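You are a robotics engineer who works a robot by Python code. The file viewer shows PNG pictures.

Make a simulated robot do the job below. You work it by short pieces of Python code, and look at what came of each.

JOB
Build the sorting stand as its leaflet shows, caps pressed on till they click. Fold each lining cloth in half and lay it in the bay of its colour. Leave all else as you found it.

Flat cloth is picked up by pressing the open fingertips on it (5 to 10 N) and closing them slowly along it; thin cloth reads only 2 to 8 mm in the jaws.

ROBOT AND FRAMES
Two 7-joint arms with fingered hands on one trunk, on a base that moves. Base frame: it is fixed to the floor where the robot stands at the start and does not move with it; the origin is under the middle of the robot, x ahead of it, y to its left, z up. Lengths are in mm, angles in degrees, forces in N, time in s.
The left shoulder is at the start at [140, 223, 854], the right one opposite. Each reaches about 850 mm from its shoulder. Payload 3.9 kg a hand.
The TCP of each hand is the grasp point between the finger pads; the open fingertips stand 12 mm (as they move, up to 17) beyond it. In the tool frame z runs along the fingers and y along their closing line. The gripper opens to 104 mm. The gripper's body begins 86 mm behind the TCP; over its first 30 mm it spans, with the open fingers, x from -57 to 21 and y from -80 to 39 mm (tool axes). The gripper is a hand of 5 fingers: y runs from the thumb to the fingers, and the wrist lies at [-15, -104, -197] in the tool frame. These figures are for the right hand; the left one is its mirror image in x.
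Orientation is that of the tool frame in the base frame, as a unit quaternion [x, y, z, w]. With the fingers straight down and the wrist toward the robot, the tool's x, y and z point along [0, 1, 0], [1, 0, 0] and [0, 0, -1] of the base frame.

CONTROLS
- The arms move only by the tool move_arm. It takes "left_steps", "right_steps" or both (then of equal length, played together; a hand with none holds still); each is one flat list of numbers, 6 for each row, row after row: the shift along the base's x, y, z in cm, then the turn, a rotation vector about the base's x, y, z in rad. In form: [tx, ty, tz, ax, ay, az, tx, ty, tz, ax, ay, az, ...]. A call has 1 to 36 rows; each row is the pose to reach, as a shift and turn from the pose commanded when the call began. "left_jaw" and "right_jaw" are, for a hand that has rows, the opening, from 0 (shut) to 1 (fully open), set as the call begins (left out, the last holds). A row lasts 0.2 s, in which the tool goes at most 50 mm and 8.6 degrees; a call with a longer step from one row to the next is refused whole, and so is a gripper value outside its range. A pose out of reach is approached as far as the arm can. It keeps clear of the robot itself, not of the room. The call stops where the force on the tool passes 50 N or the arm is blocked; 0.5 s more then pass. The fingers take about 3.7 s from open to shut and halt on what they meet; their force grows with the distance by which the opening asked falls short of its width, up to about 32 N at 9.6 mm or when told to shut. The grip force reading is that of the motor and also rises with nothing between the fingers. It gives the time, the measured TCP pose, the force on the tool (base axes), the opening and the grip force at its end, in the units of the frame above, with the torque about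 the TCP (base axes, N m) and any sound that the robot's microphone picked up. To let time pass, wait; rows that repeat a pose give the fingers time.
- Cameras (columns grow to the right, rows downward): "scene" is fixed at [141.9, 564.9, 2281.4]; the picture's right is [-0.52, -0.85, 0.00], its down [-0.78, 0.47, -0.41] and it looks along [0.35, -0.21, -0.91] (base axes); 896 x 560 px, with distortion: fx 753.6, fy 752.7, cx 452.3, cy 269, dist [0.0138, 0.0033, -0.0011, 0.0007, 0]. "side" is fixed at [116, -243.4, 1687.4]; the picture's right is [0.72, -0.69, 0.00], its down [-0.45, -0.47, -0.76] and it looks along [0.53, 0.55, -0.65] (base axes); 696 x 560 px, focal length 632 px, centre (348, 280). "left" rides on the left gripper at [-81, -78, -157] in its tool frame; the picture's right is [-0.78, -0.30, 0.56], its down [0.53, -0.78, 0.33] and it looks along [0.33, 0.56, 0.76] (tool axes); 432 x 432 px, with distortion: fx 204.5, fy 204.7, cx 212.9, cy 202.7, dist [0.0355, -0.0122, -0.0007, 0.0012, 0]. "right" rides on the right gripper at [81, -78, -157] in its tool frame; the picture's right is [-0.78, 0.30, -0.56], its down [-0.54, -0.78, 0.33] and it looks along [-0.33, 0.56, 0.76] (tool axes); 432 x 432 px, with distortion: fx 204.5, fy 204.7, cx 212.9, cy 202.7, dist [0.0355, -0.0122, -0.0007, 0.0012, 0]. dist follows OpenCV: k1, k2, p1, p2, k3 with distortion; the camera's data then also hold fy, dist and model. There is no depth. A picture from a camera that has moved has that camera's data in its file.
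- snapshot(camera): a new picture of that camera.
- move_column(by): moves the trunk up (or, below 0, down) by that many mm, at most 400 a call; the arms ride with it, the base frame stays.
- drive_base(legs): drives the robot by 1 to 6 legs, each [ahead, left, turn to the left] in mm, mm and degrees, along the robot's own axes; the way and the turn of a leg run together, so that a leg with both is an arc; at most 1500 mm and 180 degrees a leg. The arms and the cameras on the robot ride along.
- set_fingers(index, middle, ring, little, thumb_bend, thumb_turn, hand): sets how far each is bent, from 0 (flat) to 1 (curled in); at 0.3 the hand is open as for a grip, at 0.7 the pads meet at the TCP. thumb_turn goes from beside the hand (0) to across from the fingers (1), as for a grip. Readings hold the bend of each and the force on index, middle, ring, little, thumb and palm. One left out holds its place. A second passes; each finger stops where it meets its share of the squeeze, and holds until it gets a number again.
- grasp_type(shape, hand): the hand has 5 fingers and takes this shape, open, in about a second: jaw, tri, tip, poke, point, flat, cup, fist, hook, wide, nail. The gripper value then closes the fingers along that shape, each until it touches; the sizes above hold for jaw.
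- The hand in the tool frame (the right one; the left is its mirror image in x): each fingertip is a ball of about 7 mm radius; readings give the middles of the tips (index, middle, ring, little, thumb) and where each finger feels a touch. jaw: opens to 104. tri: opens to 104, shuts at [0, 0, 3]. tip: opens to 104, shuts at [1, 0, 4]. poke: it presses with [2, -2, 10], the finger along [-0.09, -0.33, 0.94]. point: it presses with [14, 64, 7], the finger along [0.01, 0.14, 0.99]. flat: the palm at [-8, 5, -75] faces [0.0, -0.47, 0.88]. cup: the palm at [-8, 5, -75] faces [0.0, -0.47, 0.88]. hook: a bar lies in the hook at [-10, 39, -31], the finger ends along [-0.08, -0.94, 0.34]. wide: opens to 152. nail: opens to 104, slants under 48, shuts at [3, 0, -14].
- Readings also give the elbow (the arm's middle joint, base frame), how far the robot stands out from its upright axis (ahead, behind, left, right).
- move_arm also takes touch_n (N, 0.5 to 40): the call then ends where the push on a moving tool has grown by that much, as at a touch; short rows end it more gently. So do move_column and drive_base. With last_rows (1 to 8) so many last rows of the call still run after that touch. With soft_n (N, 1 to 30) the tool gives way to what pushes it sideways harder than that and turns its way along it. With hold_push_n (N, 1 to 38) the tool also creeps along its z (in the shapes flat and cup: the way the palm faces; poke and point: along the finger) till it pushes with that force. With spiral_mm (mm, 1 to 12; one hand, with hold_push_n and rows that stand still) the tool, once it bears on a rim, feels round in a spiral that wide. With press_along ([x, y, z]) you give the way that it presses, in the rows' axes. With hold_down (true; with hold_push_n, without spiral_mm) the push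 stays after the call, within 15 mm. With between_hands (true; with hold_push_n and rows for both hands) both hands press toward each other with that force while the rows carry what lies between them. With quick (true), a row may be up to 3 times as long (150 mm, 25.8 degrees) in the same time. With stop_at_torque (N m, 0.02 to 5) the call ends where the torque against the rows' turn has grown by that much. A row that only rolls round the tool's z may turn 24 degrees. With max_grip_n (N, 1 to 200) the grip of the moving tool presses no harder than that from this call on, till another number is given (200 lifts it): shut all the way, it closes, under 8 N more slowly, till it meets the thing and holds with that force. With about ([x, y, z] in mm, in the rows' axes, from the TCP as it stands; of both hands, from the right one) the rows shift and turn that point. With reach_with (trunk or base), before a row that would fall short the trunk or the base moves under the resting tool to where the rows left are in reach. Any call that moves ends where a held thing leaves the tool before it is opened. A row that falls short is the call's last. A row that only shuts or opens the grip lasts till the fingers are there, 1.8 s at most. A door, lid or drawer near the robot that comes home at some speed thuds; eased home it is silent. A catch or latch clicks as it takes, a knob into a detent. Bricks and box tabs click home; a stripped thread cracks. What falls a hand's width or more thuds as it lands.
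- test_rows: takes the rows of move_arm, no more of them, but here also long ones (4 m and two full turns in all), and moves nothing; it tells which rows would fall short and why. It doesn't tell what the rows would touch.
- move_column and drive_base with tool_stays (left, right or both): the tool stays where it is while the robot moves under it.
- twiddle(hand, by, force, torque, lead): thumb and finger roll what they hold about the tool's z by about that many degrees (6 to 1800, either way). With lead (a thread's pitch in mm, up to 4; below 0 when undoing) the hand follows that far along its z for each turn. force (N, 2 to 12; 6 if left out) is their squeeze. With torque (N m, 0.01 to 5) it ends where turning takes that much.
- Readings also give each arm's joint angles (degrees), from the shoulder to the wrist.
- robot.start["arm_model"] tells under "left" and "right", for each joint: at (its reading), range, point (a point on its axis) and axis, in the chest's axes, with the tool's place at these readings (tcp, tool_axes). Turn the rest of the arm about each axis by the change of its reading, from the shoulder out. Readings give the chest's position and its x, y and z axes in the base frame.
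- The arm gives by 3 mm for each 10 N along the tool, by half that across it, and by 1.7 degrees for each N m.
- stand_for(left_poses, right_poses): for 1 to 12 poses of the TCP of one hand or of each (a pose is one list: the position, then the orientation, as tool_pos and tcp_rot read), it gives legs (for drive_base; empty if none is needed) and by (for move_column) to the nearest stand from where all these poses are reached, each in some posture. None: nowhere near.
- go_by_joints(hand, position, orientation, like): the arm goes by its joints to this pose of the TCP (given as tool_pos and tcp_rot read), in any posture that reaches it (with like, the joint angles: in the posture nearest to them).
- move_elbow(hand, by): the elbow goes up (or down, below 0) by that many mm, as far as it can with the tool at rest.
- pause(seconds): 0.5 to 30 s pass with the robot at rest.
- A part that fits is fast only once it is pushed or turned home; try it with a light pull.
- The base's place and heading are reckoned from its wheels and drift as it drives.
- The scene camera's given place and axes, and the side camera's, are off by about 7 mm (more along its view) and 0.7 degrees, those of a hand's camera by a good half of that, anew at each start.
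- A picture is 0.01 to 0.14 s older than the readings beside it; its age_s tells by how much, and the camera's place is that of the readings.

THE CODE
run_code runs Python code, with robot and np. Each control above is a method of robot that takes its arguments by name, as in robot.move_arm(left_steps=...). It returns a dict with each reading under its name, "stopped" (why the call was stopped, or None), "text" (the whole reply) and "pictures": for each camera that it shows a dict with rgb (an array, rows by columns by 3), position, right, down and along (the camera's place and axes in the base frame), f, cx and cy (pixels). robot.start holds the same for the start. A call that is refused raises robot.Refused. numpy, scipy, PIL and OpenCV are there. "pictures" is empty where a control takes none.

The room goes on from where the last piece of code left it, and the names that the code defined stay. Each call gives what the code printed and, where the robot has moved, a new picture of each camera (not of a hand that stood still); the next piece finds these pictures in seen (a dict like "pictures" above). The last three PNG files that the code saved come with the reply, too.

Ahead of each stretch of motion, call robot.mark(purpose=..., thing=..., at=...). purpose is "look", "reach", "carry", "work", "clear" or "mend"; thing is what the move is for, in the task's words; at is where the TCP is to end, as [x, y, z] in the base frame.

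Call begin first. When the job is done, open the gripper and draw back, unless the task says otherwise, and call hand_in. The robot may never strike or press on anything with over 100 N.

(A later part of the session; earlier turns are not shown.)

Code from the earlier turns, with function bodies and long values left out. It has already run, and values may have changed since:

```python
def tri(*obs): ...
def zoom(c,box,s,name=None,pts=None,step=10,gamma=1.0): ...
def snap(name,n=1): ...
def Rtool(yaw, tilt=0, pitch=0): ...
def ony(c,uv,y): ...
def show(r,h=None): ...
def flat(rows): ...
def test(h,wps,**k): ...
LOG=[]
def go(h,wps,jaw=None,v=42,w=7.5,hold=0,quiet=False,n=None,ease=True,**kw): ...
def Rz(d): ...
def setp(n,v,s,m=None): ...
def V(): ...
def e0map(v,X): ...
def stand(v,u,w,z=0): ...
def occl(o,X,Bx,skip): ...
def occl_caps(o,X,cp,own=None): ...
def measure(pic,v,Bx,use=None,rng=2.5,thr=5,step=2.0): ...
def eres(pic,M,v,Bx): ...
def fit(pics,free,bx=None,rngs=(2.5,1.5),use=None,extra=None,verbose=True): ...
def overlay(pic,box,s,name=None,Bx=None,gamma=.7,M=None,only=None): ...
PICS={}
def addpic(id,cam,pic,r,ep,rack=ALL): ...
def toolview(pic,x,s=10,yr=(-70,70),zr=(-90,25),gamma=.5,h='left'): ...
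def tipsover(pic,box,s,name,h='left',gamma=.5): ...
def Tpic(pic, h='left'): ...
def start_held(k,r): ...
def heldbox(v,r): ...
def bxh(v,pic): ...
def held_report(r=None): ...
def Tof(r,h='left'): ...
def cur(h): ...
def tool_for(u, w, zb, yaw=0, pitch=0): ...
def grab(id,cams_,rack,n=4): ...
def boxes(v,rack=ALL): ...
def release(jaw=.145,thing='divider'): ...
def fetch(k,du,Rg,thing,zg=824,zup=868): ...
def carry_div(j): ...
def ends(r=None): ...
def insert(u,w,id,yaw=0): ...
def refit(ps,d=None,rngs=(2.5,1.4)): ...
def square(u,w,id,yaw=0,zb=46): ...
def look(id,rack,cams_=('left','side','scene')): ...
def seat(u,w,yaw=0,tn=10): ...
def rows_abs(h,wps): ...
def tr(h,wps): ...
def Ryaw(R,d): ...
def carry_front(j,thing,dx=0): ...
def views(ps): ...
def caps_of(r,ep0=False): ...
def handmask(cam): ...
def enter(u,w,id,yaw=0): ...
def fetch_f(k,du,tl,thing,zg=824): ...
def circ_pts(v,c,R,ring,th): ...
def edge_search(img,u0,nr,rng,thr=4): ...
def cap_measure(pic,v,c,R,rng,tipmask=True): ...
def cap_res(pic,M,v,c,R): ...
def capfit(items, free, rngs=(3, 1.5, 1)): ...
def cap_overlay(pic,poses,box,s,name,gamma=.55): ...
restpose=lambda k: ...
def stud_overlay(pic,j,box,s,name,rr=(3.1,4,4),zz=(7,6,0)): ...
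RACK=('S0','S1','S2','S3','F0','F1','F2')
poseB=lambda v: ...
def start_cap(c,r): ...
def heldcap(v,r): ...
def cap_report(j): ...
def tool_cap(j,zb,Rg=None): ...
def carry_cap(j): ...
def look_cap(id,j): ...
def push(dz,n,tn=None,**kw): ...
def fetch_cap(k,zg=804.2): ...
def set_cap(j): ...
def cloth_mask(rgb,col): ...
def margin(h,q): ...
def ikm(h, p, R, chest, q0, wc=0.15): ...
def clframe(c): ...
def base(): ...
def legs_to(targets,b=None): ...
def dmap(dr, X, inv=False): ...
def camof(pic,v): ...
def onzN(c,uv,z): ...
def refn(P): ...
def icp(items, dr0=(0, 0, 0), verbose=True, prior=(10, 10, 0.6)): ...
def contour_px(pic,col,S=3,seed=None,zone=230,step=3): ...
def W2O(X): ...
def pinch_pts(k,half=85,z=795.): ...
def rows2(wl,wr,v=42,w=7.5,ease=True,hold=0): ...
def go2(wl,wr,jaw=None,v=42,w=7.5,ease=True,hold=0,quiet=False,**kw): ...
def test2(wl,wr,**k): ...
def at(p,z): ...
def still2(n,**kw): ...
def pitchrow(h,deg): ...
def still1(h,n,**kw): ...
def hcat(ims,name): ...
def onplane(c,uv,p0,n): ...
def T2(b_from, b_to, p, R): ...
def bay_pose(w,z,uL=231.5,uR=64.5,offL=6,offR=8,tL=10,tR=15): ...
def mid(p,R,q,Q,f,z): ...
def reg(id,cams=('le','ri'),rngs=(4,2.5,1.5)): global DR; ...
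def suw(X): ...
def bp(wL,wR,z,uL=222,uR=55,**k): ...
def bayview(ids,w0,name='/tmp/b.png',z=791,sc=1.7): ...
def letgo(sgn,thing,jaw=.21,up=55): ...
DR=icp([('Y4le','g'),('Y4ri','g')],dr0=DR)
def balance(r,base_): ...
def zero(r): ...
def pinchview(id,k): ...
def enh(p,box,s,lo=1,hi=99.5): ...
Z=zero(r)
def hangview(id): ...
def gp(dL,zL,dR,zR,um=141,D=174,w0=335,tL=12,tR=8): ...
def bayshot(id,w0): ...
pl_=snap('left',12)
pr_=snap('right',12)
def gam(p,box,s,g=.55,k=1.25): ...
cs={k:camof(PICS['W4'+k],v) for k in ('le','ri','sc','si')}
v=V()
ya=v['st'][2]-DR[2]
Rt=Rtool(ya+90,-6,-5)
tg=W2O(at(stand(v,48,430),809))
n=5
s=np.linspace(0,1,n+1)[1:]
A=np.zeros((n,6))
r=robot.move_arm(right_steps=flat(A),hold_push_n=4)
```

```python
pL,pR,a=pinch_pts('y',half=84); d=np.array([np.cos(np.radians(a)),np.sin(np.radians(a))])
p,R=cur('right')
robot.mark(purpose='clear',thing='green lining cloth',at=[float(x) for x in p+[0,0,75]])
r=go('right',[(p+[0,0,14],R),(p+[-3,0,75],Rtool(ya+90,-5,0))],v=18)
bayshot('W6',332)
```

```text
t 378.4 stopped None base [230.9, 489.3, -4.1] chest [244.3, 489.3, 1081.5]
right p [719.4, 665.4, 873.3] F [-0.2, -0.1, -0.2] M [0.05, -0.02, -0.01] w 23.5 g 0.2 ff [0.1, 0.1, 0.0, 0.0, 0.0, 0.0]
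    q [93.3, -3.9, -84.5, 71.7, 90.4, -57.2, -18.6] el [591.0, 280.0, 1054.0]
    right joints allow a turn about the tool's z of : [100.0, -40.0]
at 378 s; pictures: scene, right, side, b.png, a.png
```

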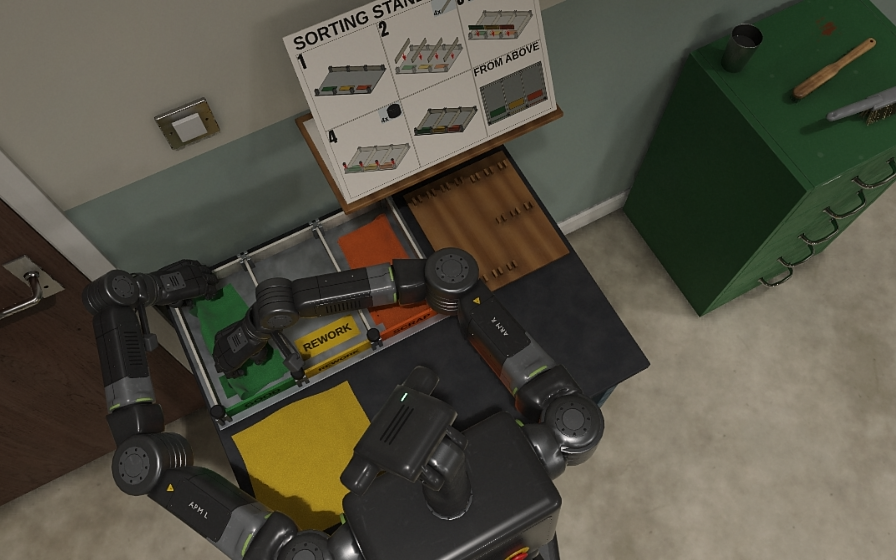

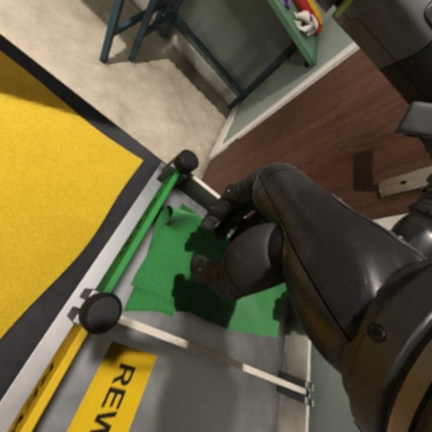

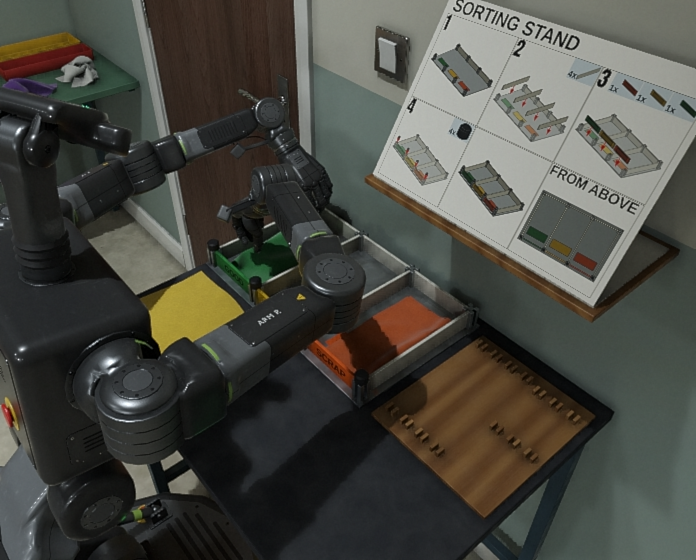

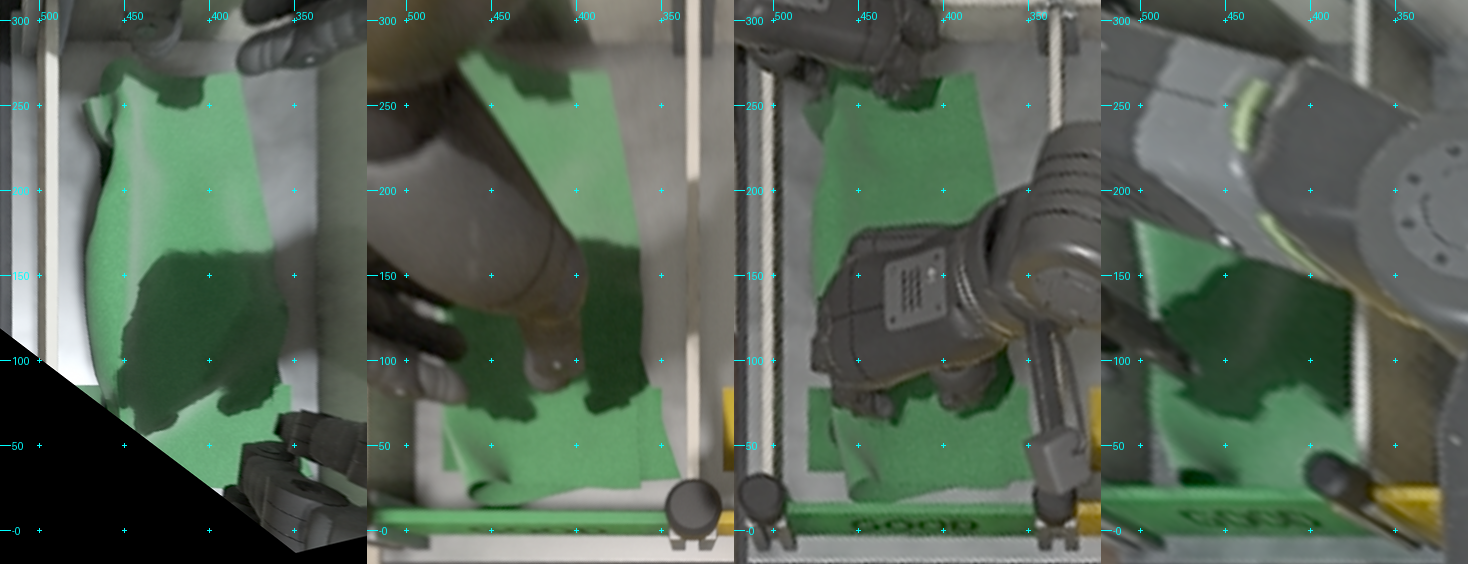

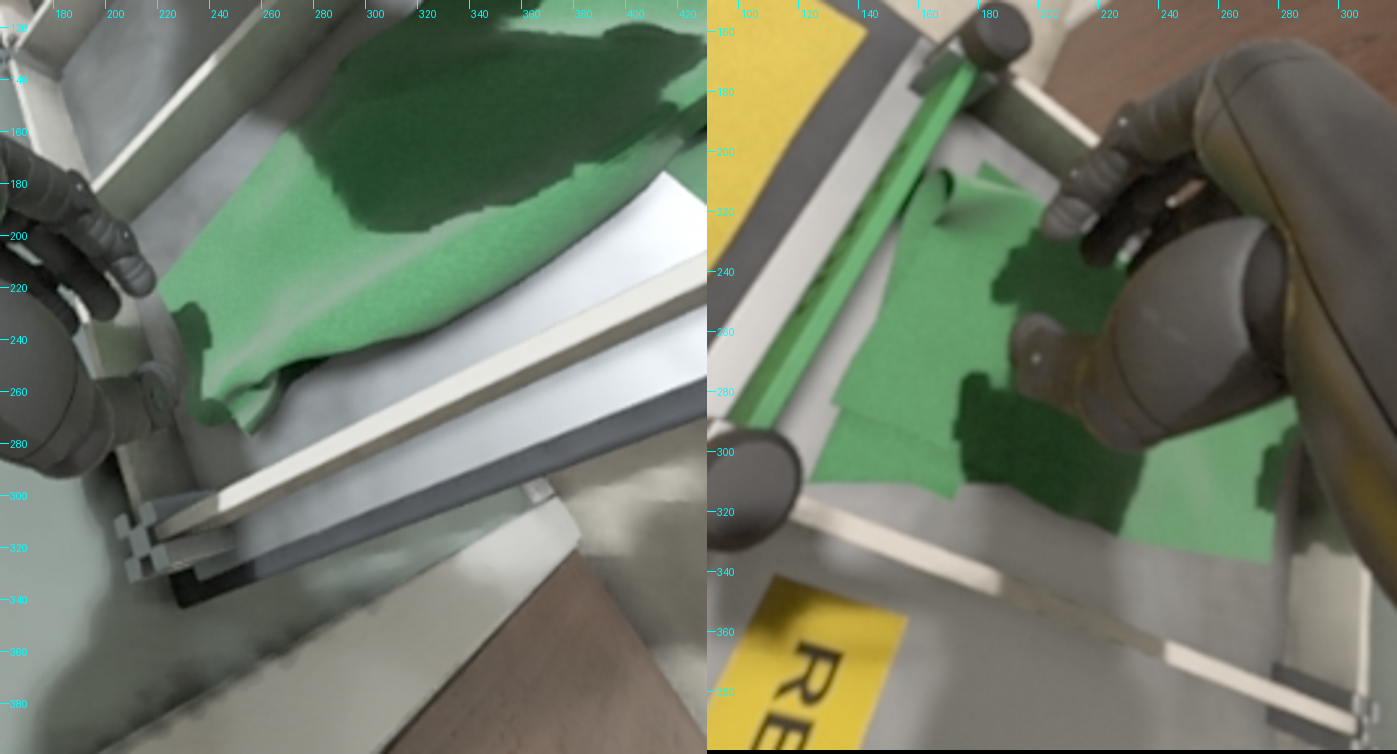

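```python
bY=np.r_[(pL+pR)[:2]/2-415*d,a]; b0=base(); print(bY)
cl=T2(bY,b0,at(pL,885),Rtool(a-90,0)); cr=T2(bY,b0,at(pR,885),Rtool(a+90)); print(cl[0],cr[0])
pl,Rl=cur('left'); pr,Rr=cur('right')
wl=[mid(pl,Rl,*cl,.2,884),cl]; wr=[mid(pr,Rr,*cr,.2,886),cr]
robot.mark(purpose='reach',thing='yellow lining cloth',at=[float(x) for x in pR])
t=test2(wl,wr,v=36)
r=go2(wl,wr,jaw=.52,v=36)
if not r['stopped']:
    r=robot.drive_base(legs=legs_to([(150,548,-4.6),bY])); show(r)
pics=grab('V0',['left','right','scene','side'],RACK)
DR=icp([('V0le','y'),('V0ri','y')],dr0=DR); icp([('V0le','y')],dr0=DR); icp([('V0ri','y')],dr0=DR)
bayview(['V0sc','V0si'],332,sc=2.2)
```

```text
[ 94.88 689.56  -5.52]
[728.62 453.62 885.  ] [561.05 465.63 885.  ]
10 rows: every row is in reach
left fingertips at the last pose, as now bent (base frame): [[721.0, 435.0, 881.0], [738.0, 433.0, 881.0], [755.0, 432.0, 885.0], [770.0, 429.0, 897.0], [730.0, 472.0, 883.0]]
right fingertips at the last pose, as now bent (base frame): [[557.0, 485.0, 881.0], [573.0, 483.0, 881.0], [590.0, 482.0, 885.0], [605.0, 483.0, 897.0], [559.0, 446.0, 882.0]]
t 381.6 stopped None base [230.9, 489.3, -4.1] chest [243.7, 487.0, 1081.1]
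left p [728.2, 452.5, 885.5] F [0.2, -0.2, 0.2] M [0.04, 0.01, -0.02] w 52.2 g 0.0 ff [0.0, 0.0, 0.1, 0.0, 0.1, 0.0]
    q [85.0, 26.1, -70.1, 89.6, 96.3, -71.7, -30.5] el [602.0, 812.0, 1016.0]
right p [560.6, 465.0, 885.2] F [-0.1, 0.1, 0.1] M [0.01, -0.01, 0.0] w 51.7 g 0.1 ff [0.0, 0.0, 0.0, 0.0, 0.1, 0.0]
    q [94.1, 37.0, -84.5, 127.2, 89.5, -57.5, 0.1] el [524.0, 61.0, 1061.0]
    left joints allow a turn about the tool's z of : [130.0, -110.0]
    right joints allow a turn about the tool's z of : [170.0, -190.0]
t 384.1 stopped None base [95.3, 683.5, -5.5] chest [107.5, 684.0, 1081.1]
left p [591.0, 637.6, 885.7] F [0.5, -0.6, 0.1] M [0.1, 0.06, -0.06] w 52.2 g 0.2 ff [0.0, 0.0, 0.0, 0.0, 0.0, 0.0]
    q [85.0, 26.2, -70.1, 89.7, 96.3, -71.7, -30.6] el [474.0, 1000.0, 1015.9]
right p [423.9, 654.3, 885.4] F [0.0, 0.1, 0.0] M [0.02, -0.01, 0.01] w 51.7 g 0.1 ff [0.1, 0.1, 0.1, 0.0, 0.0, 0.0]
    q [94.1, 36.9, -84.5, 127.2, 89.5, -57.5, 0.1] el [377.0, 251.0, 1061.0]
[('V0le', 'y'), ('V0ri', 'y')] dr [-2.42  2.94  0.13] [(486, 659, 0.36), (599, 893, 0.57)]
[('V0le', 'y')] dr [-3.06  2.6   0.06] [(485, 659, 0.22)]
[('V0ri', 'y')] dr [-1.78  3.64  0.24] [(601, 893, 0.28)]
at 384 s; pictures: scene, right, left, side, b.png
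```

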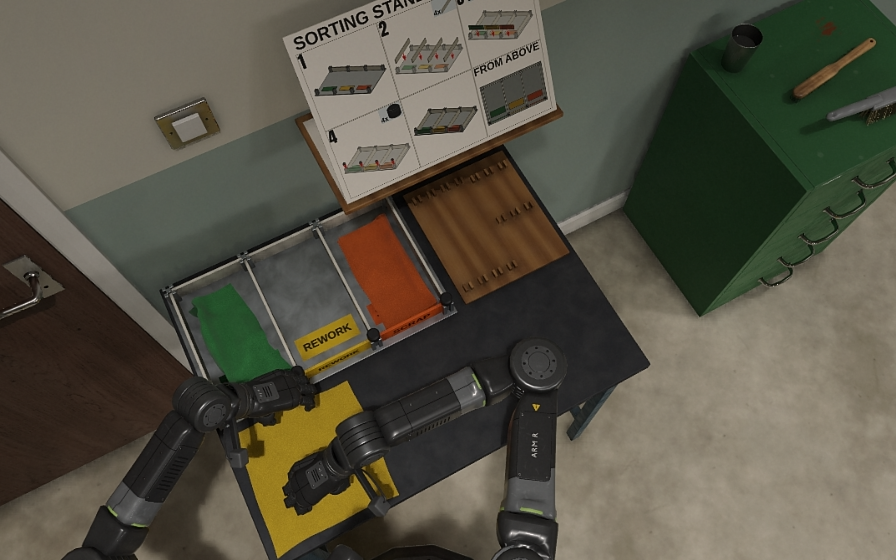

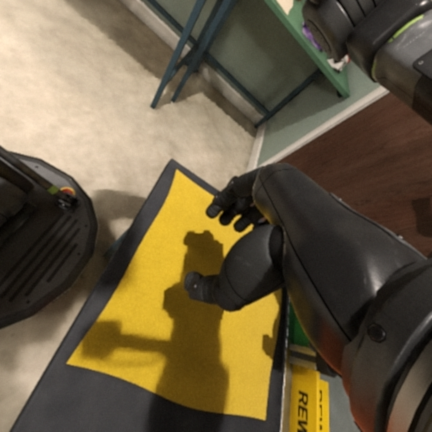

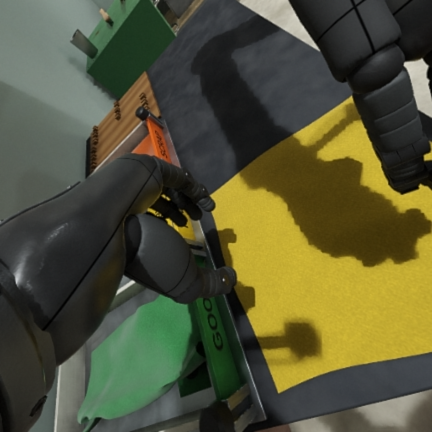

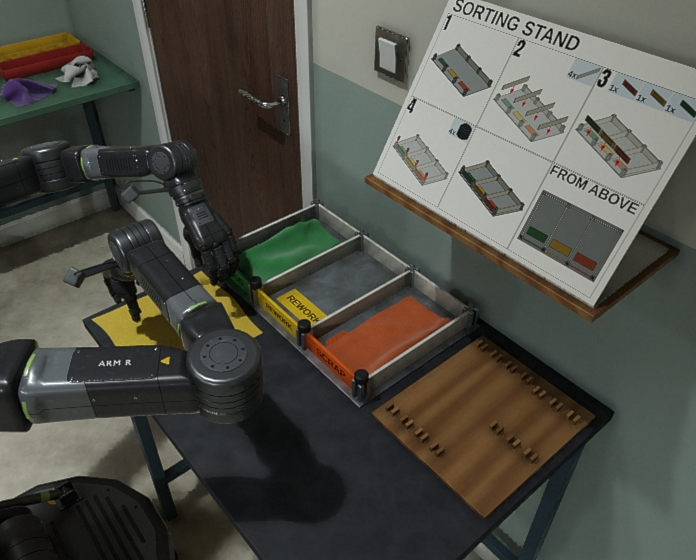

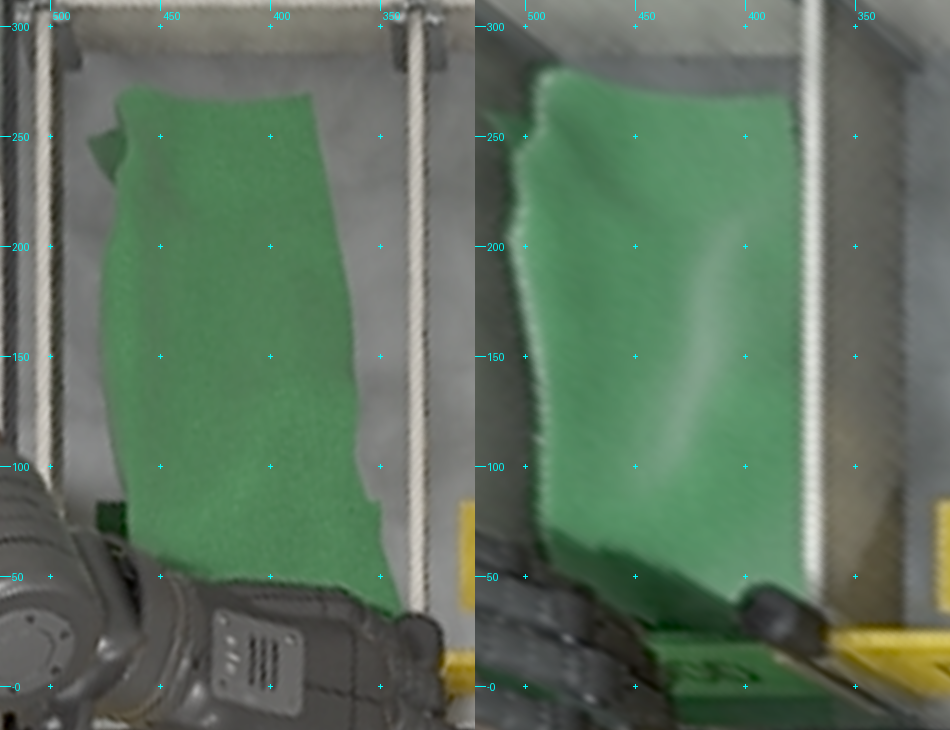

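```python
pL,pR,a=pinch_pts('y',half=84); print(pL,pR,a)
robot.mark(purpose='reach',thing='yellow lining cloth',at=[float(x) for x in pR])
r=go2([(at(pL,835),Rtool(a-90,0,0))],[(at(pR,832),Rtool(a+90,0,.15)),(at(pR,797),None)],v=20); Z=zero(r)
robot.mark(purpose='work',thing='yellow lining cloth',at=[float(x) for x in pR])
r=still1('right',4,hold_push_n=8); balance(r,Z)
```

```text
[592.69 639.27 795.  ] [425.47 655.4  795.  ] -5.509013858656433
t 386.0 stopped None base [95.2, 683.6, -5.6] chest [107.6, 683.2, 1081.1]
left p [592.4, 638.8, 834.6] F [0.0, -0.6, 0.1] M [0.09, -0.01, -0.02] w 52.2 g 0.0 ff [0.0, 0.0, 0.0, 0.0, 0.0, 0.1]
    q [79.8, 26.5, -71.6, 88.9, 93.1, -68.0, -33.6] el [467.0, 1002.0, 989.0]
right p [425.2, 654.6, 796.8] F [0.1, 0.1, 0.2] M [-0.01, 0.0, 0.01] w 51.7 g 0.0 ff [0.1, 0.0, 0.1, 0.1, 0.0, 0.0]
    q [83.5, 36.7, -91.3, 124.7, 76.2, -51.6, -2.1] el [370.0, 253.0, 1008.0]
    left joints allow a turn about the tool's z of : [130.0, -200.0]
    right joints allow a turn about the tool's z of : [140.0, -190.0]
t 387.2 stopped None base [95.2, 683.6, -5.6] chest [107.0, 683.2, 1081.2]
right p [425.8, 655.6, 792.2] F [0.3, -0.7, 10.5] M [0.08, -0.01, -0.01] w 53.0 g 0.1 ff [0.1, 0.0, 0.0, 0.0, 0.1, 0.0]
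    q [82.7, 36.7, -91.4, 124.4, 75.3, -50.9, -2.5] el [369.0, 253.0, 1005.0]
    left_mean force : [0.03, -0.55, 0.13]
    right_mean force : [0.25, -0.27, 5.42]
    right joints allow a turn about the tool's z of : [140.0, -190.0]
left push -0.0 centre of push along tool y -5104.8 tips [[-5.9, 34.1, 4.4], [10.9, 34.3, 3.9], [28.4, 34.6, -0.1], [43.7, 36.9, -11.8], [0.3, -34.6, 3.0]]
right push 10.3 centre of push along tool y 9.5 tips [[5.7, 32.6, 3.9], [-10.1, 33.7, 2.9], [-28.1, 35.0, 0.2], [-42.4, 36.3, -11.9], [-0.5, -35.2, 2.6]]
at 387 s; pictures: scene, right, left, side
```

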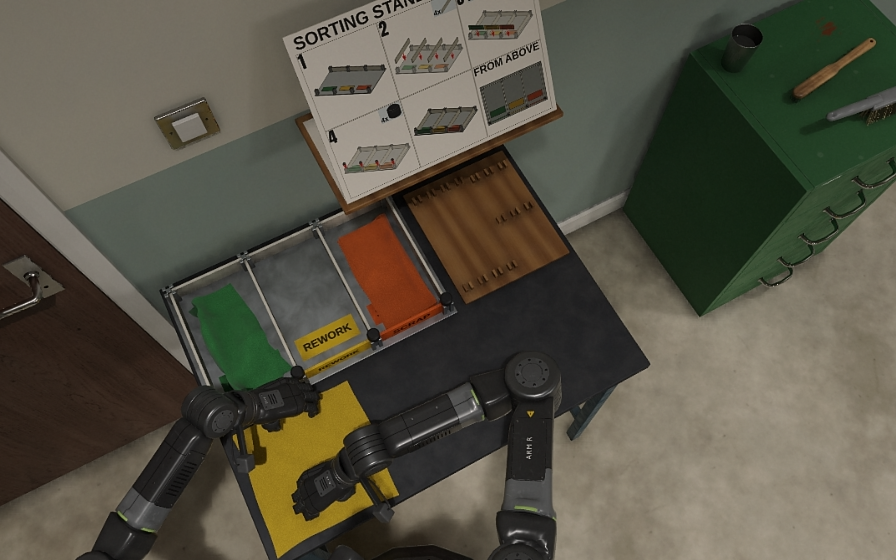

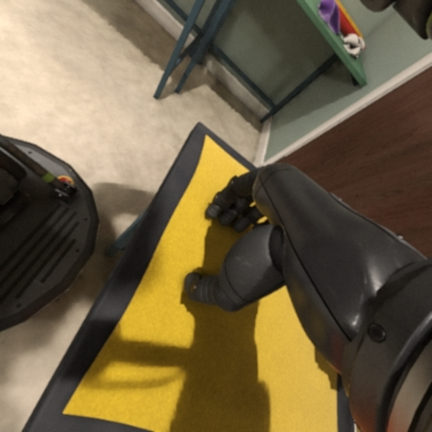

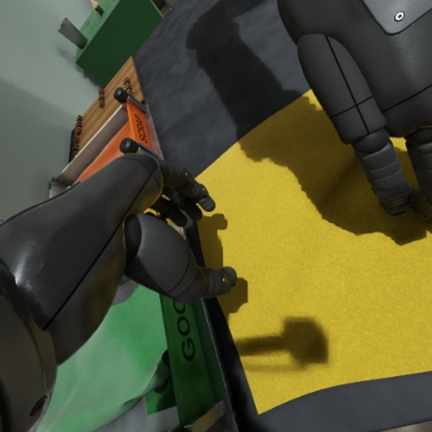

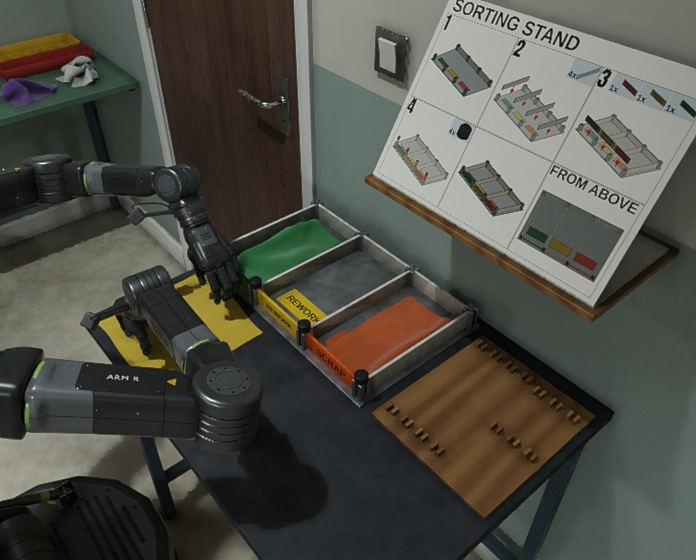

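```python
n=10
r=robot.move_arm(right_steps=flat(np.tile(pitchrow('right',.3),(n,1))),right_jaw=0,hold_push_n=7); LOG.append(r); show(r,'right'); print(r['right_fingertips'])
pinchview('V1','y')
```

```text
t 390.0 stopped stopped in row 10 (right hand): the held thing left the tool; the commanded pose is now the measured one base [95.2, 683.6, -5.5] chest [107.6, 683.6, 1081.1]
right p [425.3, 656.5, 792.9] F [0.2, 1.5, 2.0] M [0.09, -0.05, 0.0] w 16.3 g 0.2 ff [0.1, 0.0, 0.1, 0.0, 0.1, 0.0]
    q [82.9, 36.3, -91.4, 124.2, 75.9, -51.6, -2.2] el [371.0, 255.0, 1006.0]
    left_mean force : [0.03, -0.5, 0.14]
    right_mean force : [0.29, 1.89, 7.05]
    right joints allow a turn about the tool's z of : [140.0, -190.0]
    stopped in row 10 (right hand) : the held thing left the tool; the commanded pose is now the measured one
[[5.6, 17.4, 4.0], [-11.0, 23.6, 4.2], [-27.9, 16.7, 1.6], [-42.0, 17.7, -12.8], [0.2, -10.0, 2.9]]
left nip [590.96 642.   831.33]
right nip [424.03 664.14 789.37]
at 390 s; pictures: scene, right, side, a.png, b.png
```

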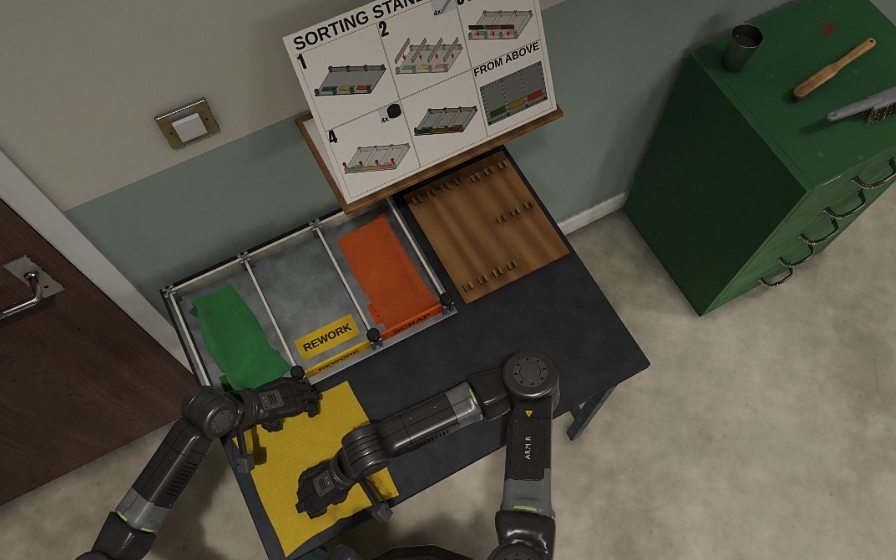

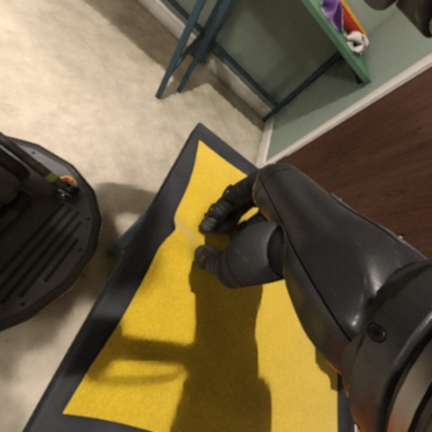

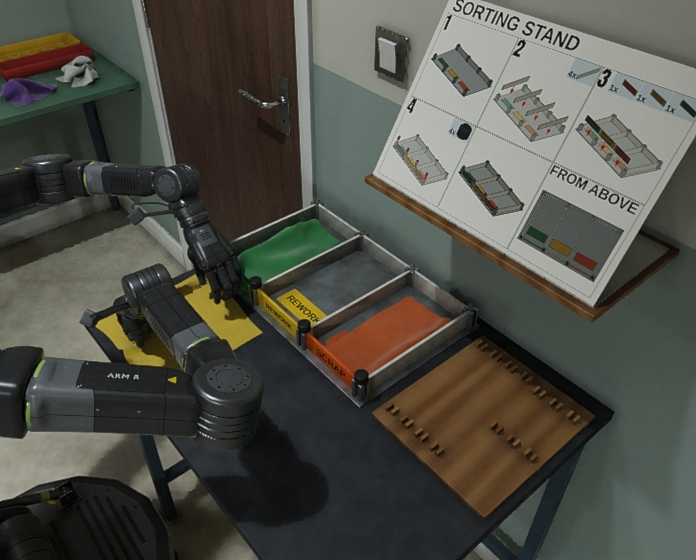

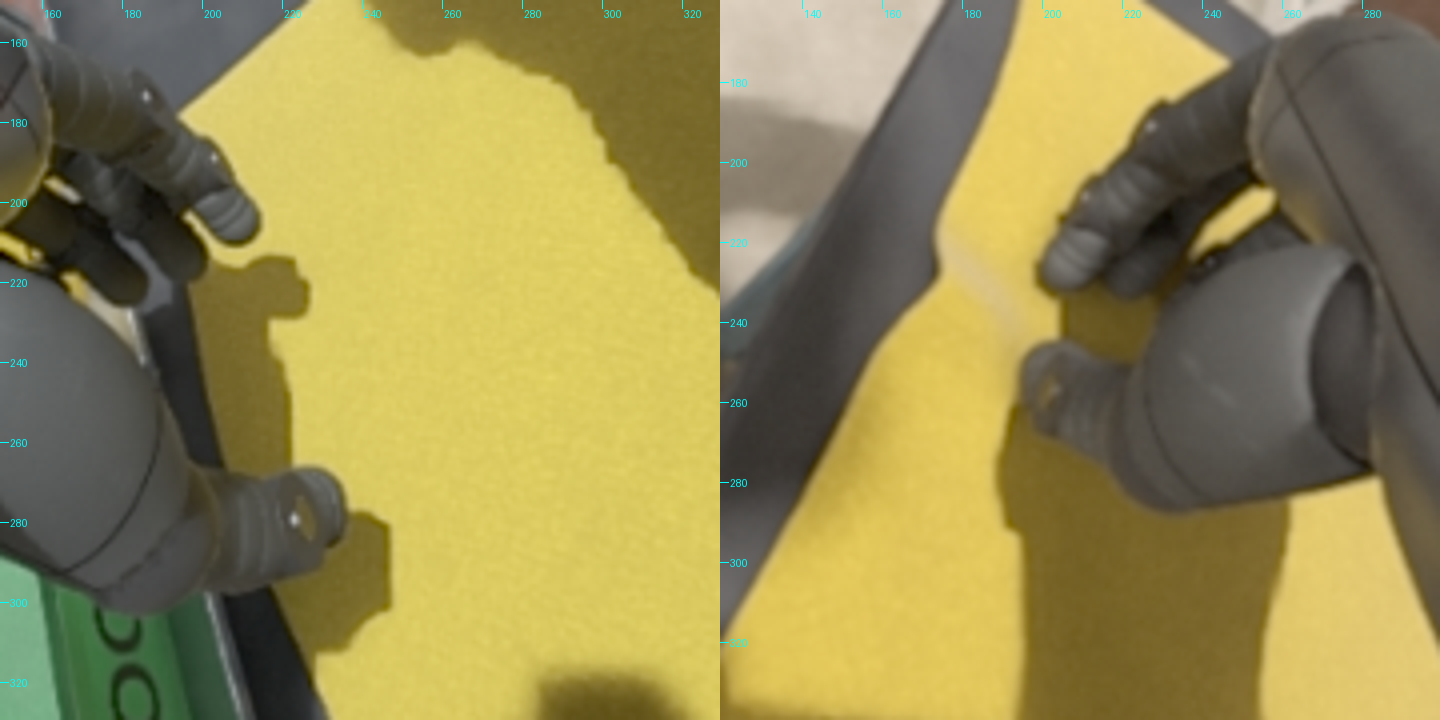

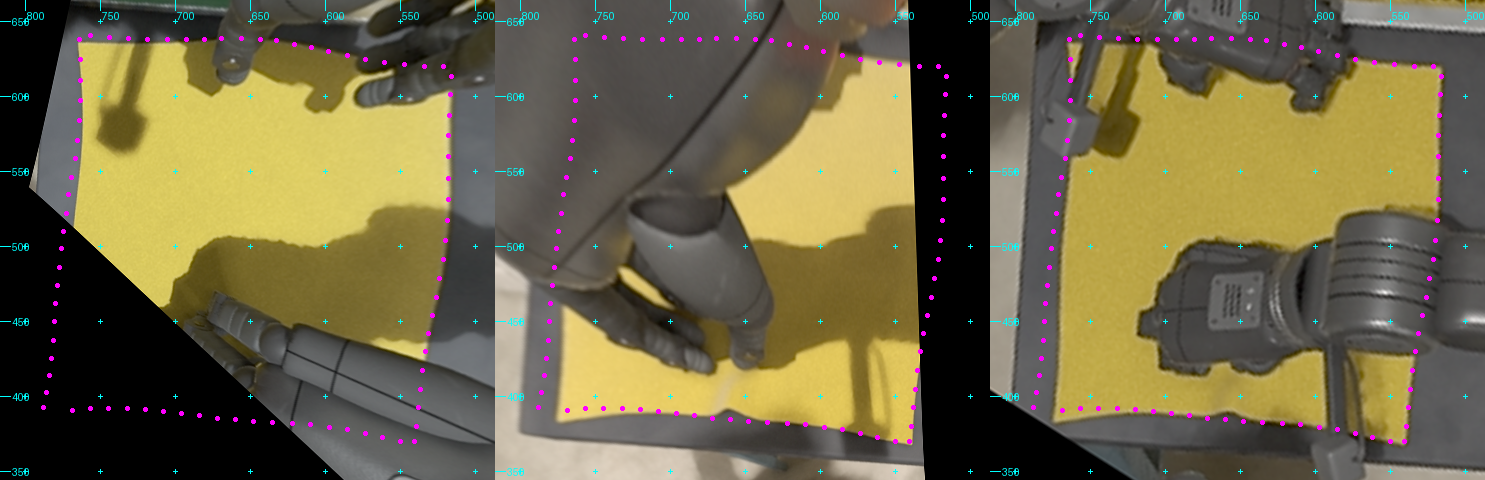

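```python
p,R=cur('right'); tg=W2O(np.array([423.,653.5,797.]))
r=go('right',[(p+[0,0,5],R)],n=1,quiet=True)
r=go('right',[(tg,Rtool(a+90,0,-.1))],jaw=.62,n=8); Z['right']=zero(r)['right']
r=still1('right',4,hold_push_n=8); balance(r,Z)
```

```text
t 392.6 stopped None base [95.2, 683.6, -5.6] chest [107.6, 683.2, 1081.1]
right p [425.7, 651.2, 797.6] F [-0.1, 0.2, -0.3] M [0.02, -0.01, 0.01] w 65.6 g 0.1 ff [0.0, 0.0, 0.0, 0.1, 0.0, 0.1]
    q [83.2, 37.5, -90.8, 124.8, 76.9, -51.6, -3.1] el [367.0, 249.0, 1008.0]
    right joints allow a turn about the tool's z of : [140.0, -190.0]
t 394.0 stopped None base [95.2, 683.6, -5.6] chest [107.0, 683.3, 1081.1]
right p [426.0, 652.1, 792.1] F [-1.0, 0.1, 9.2] M [-0.09, -0.01, -0.06] w 65.3 g 0.0 ff [0.0, 0.0, 0.1, 0.0, 0.0, 0.1]
    q [82.5, 37.3, -91.1, 124.4, 76.0, -51.2, -3.3] el [367.0, 250.0, 1004.0]
    left_mean force : [-0.02, -0.33, 0.19]
    right_mean force : [-0.09, -0.15, 5.92]
    right joints allow a turn about the tool's z of : [140.0, -190.0]
left push 0.1 centre of push along tool y 213.4 tips [[-5.9, 34.1, 4.4], [10.9, 34.3, 3.9], [28.4, 34.6, -0.1], [43.7, 36.9, -11.8], [0.3, -34.6, 3.0]]
right push 9.5 centre of push along tool y -11.3 tips [[6.7, 38.9, 4.6], [-11.3, 39.1, 4.3], [-27.7, 40.6, -0.7], [-42.8, 40.6, -11.8], [0.1, -39.6, 3.5]]
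at 394 s; pictures: scene, right, side
```

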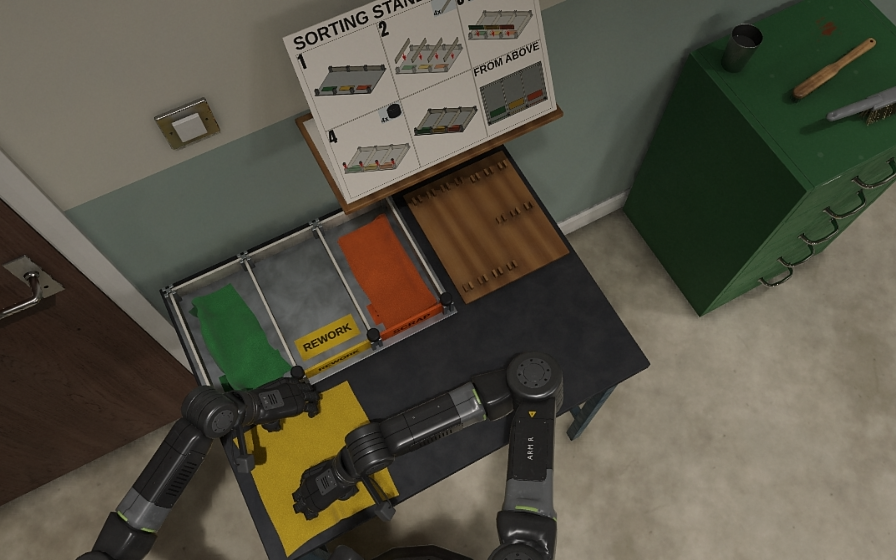

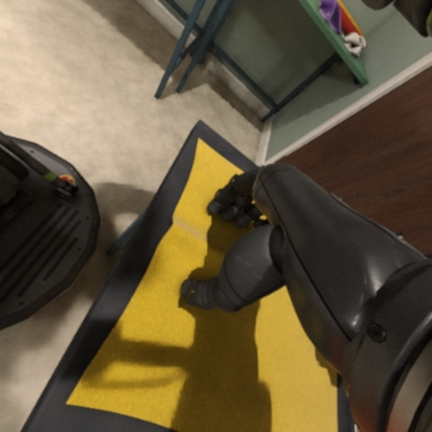

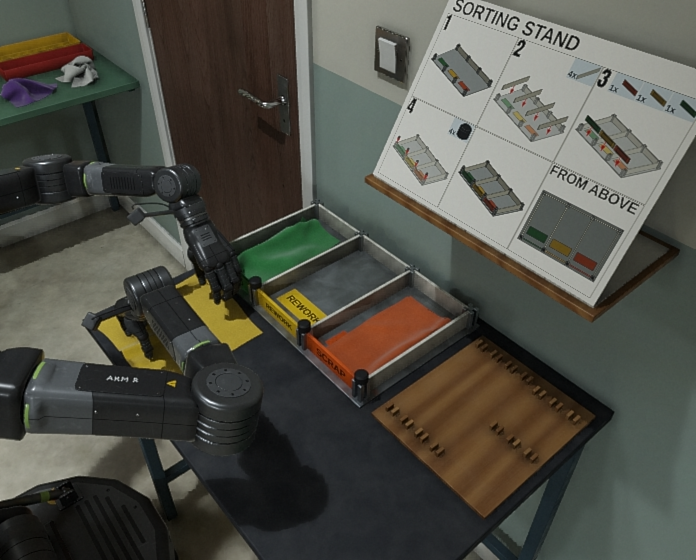

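```python
n=6
r=robot.move_arm(right_steps=flat(np.tile(pitchrow('right',.3),(n,1))),right_jaw=.32,hold_push_n=8); LOG.append(r); show(r,'right'); balance(r,Z)
pinchview('V2','y')
```

```text
t 395.8 stopped stopped in row 6 (right hand): the held thing left the tool; the commanded pose is now the measured one base [95.2, 683.6, -5.6] chest [107.5, 683.4, 1081.0]
right p [426.3, 653.2, 792.5] F [-0.5, 0.5, 3.6] M [0.07, 0.0, 0.02] w 30.2 g 0.1 ff [0.0, 0.0, 0.1, 0.0, 0.0, 0.0]
    q [82.4, 37.2, -91.1, 124.6, 75.5, -51.2, -3.3] el [367.0, 250.0, 1004.0]
    left_mean force : [-0.05, -0.35, 0.15]
    right_mean force : [-0.29, 0.95, 6.93]
    right joints allow a turn about the tool's z of : [140.0, -190.0]
    stopped in row 6 (right hand) : the held thing left the tool; the commanded pose is now the measured one
left push -0.0 centre of push along tool y -27661.0 tips [[-5.9, 34.1, 4.4], [10.9, 34.3, 3.9], [28.4, 34.6, -0.1], [43.7, 36.9, -11.8], [0.3, -34.6, 3.0]]
right push 3.9 centre of push along tool y 11.8 tips [[6.3, 22.3, 3.5], [-10.6, 23.9, 3.5], [-27.4, 24.1, 0.6], [-42.4, 26.3, -12.3], [-0.5, -21.2, 2.6]]
left nip [590.95 641.9  831.13]
right nip [424.74 656.59 789.47]
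at 396 s; pictures: scene, right, side, a.png, b.png
```

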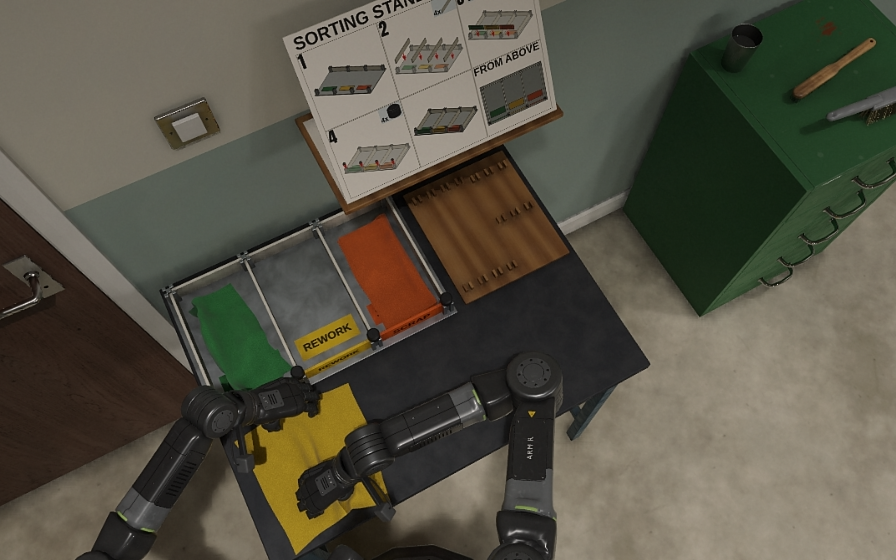

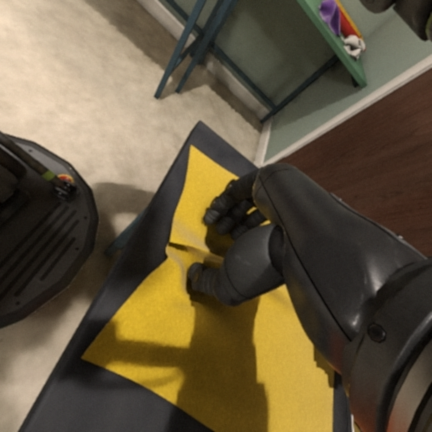

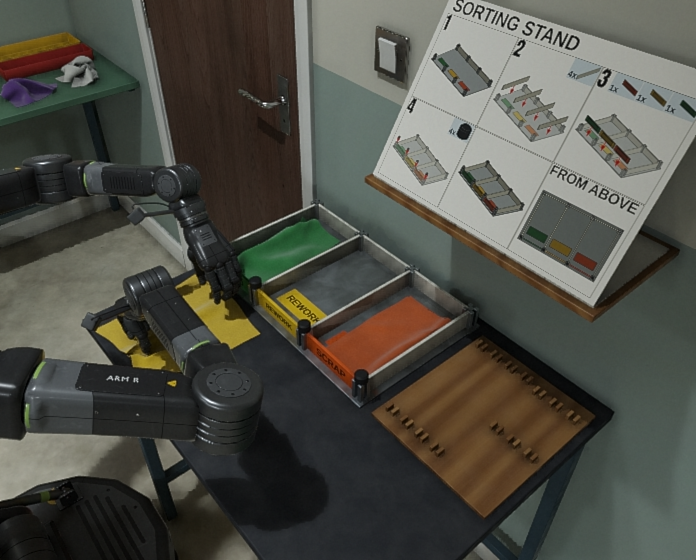

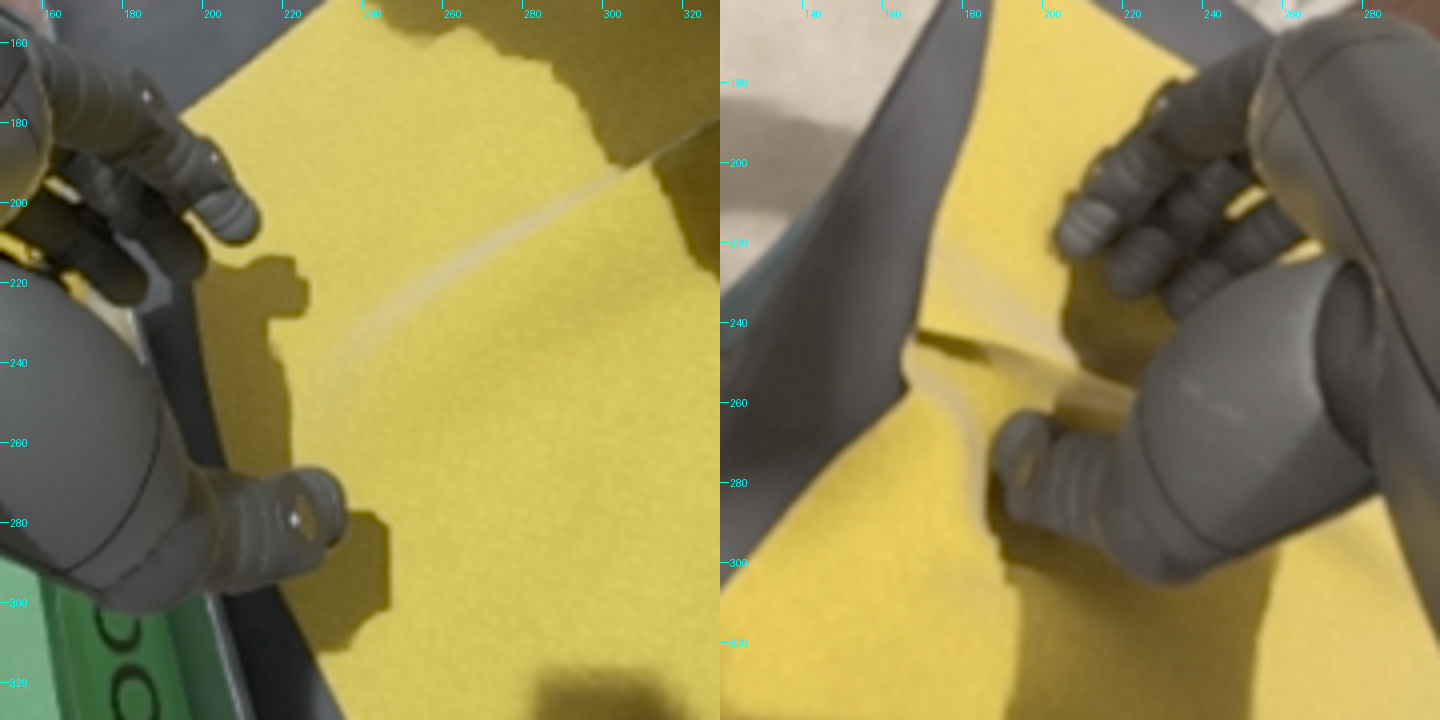

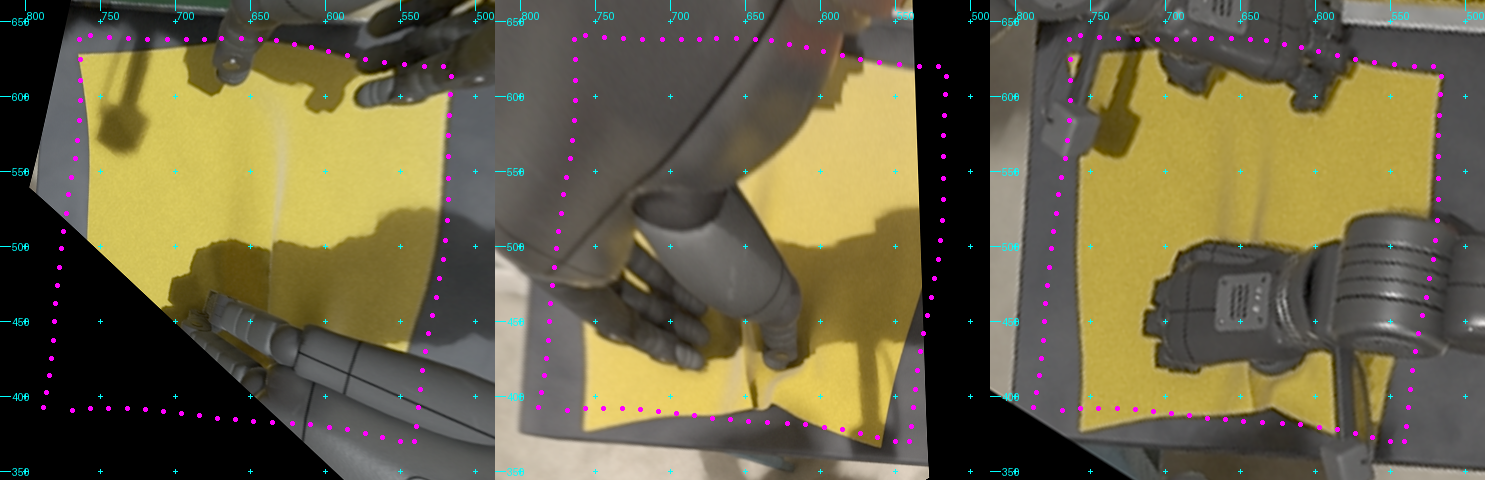

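```python
r=still1('right',2,hold_push_n=8)
n=9; A=np.zeros((n,6)); A[:,:3]=np.outer(np.minimum(np.arange(1,n+1)/5,1),Rz(a)@[0,-1.3,0])
r=robot.move_arm(right_steps=flat(A),right_jaw=0,hold_push_n=7); LOG.append(r); show(r,'right'); print(r['right_fingertips'])
pinchview('V3','y')
```

```text
t 397.1 stopped None base [95.2, 683.6, -5.6] chest [106.9, 683.3, 1081.2]
right p [426.6, 653.9, 792.4] F [-0.7, -0.3, 9.2] M [-0.12, -0.01, 0.01] w 34.6 g 0.1 ff [0.1, 0.1, 0.1, 0.0, 0.1, 0.0]
    q [82.5, 36.9, -91.1, 124.4, 75.4, -51.4, -3.2] el [368.0, 252.0, 1004.0]
    left_mean force : [-0.03, -0.42, 0.14]
    right_mean force : [-0.47, 0.07, 6.77]
    right joints allow a turn about the tool's z of : [140.0, -190.0]
t 399.5 stopped None base [95.3, 683.6, -5.5] chest [107.4, 683.7, 1081.1]
right p [425.7, 641.8, 791.0] F [1.8, 2.6, 8.1] M [0.1, -0.01, -0.01] w 10.9 g 14.8 ff [0.0, 0.0, 0.0, 0.1, 0.0, 0.1]
    q [82.0, 39.6, -91.0, 125.4, 76.2, -50.6, -5.2] el [358.0, 240.0, 1004.0]
    left_mean force : [-0.02, -0.51, 0.09]
    right_mean force : [1.1, 2.06, 6.06]
    right joints allow a turn about the tool's z of : [90.0, -190.0]
[[5.6, 11.7, 3.1], [-12.1, 6.5, 2.5], [-28.0, 6.6, -0.5], [-41.6, 8.1, -12.0], [1.6, -4.3, -1.5]]
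left nip [590.85 642.2  831.03]
right nip [423.78 646.67 790.38]
at 400 s; pictures: scene, right, side, a.png, b.png
```

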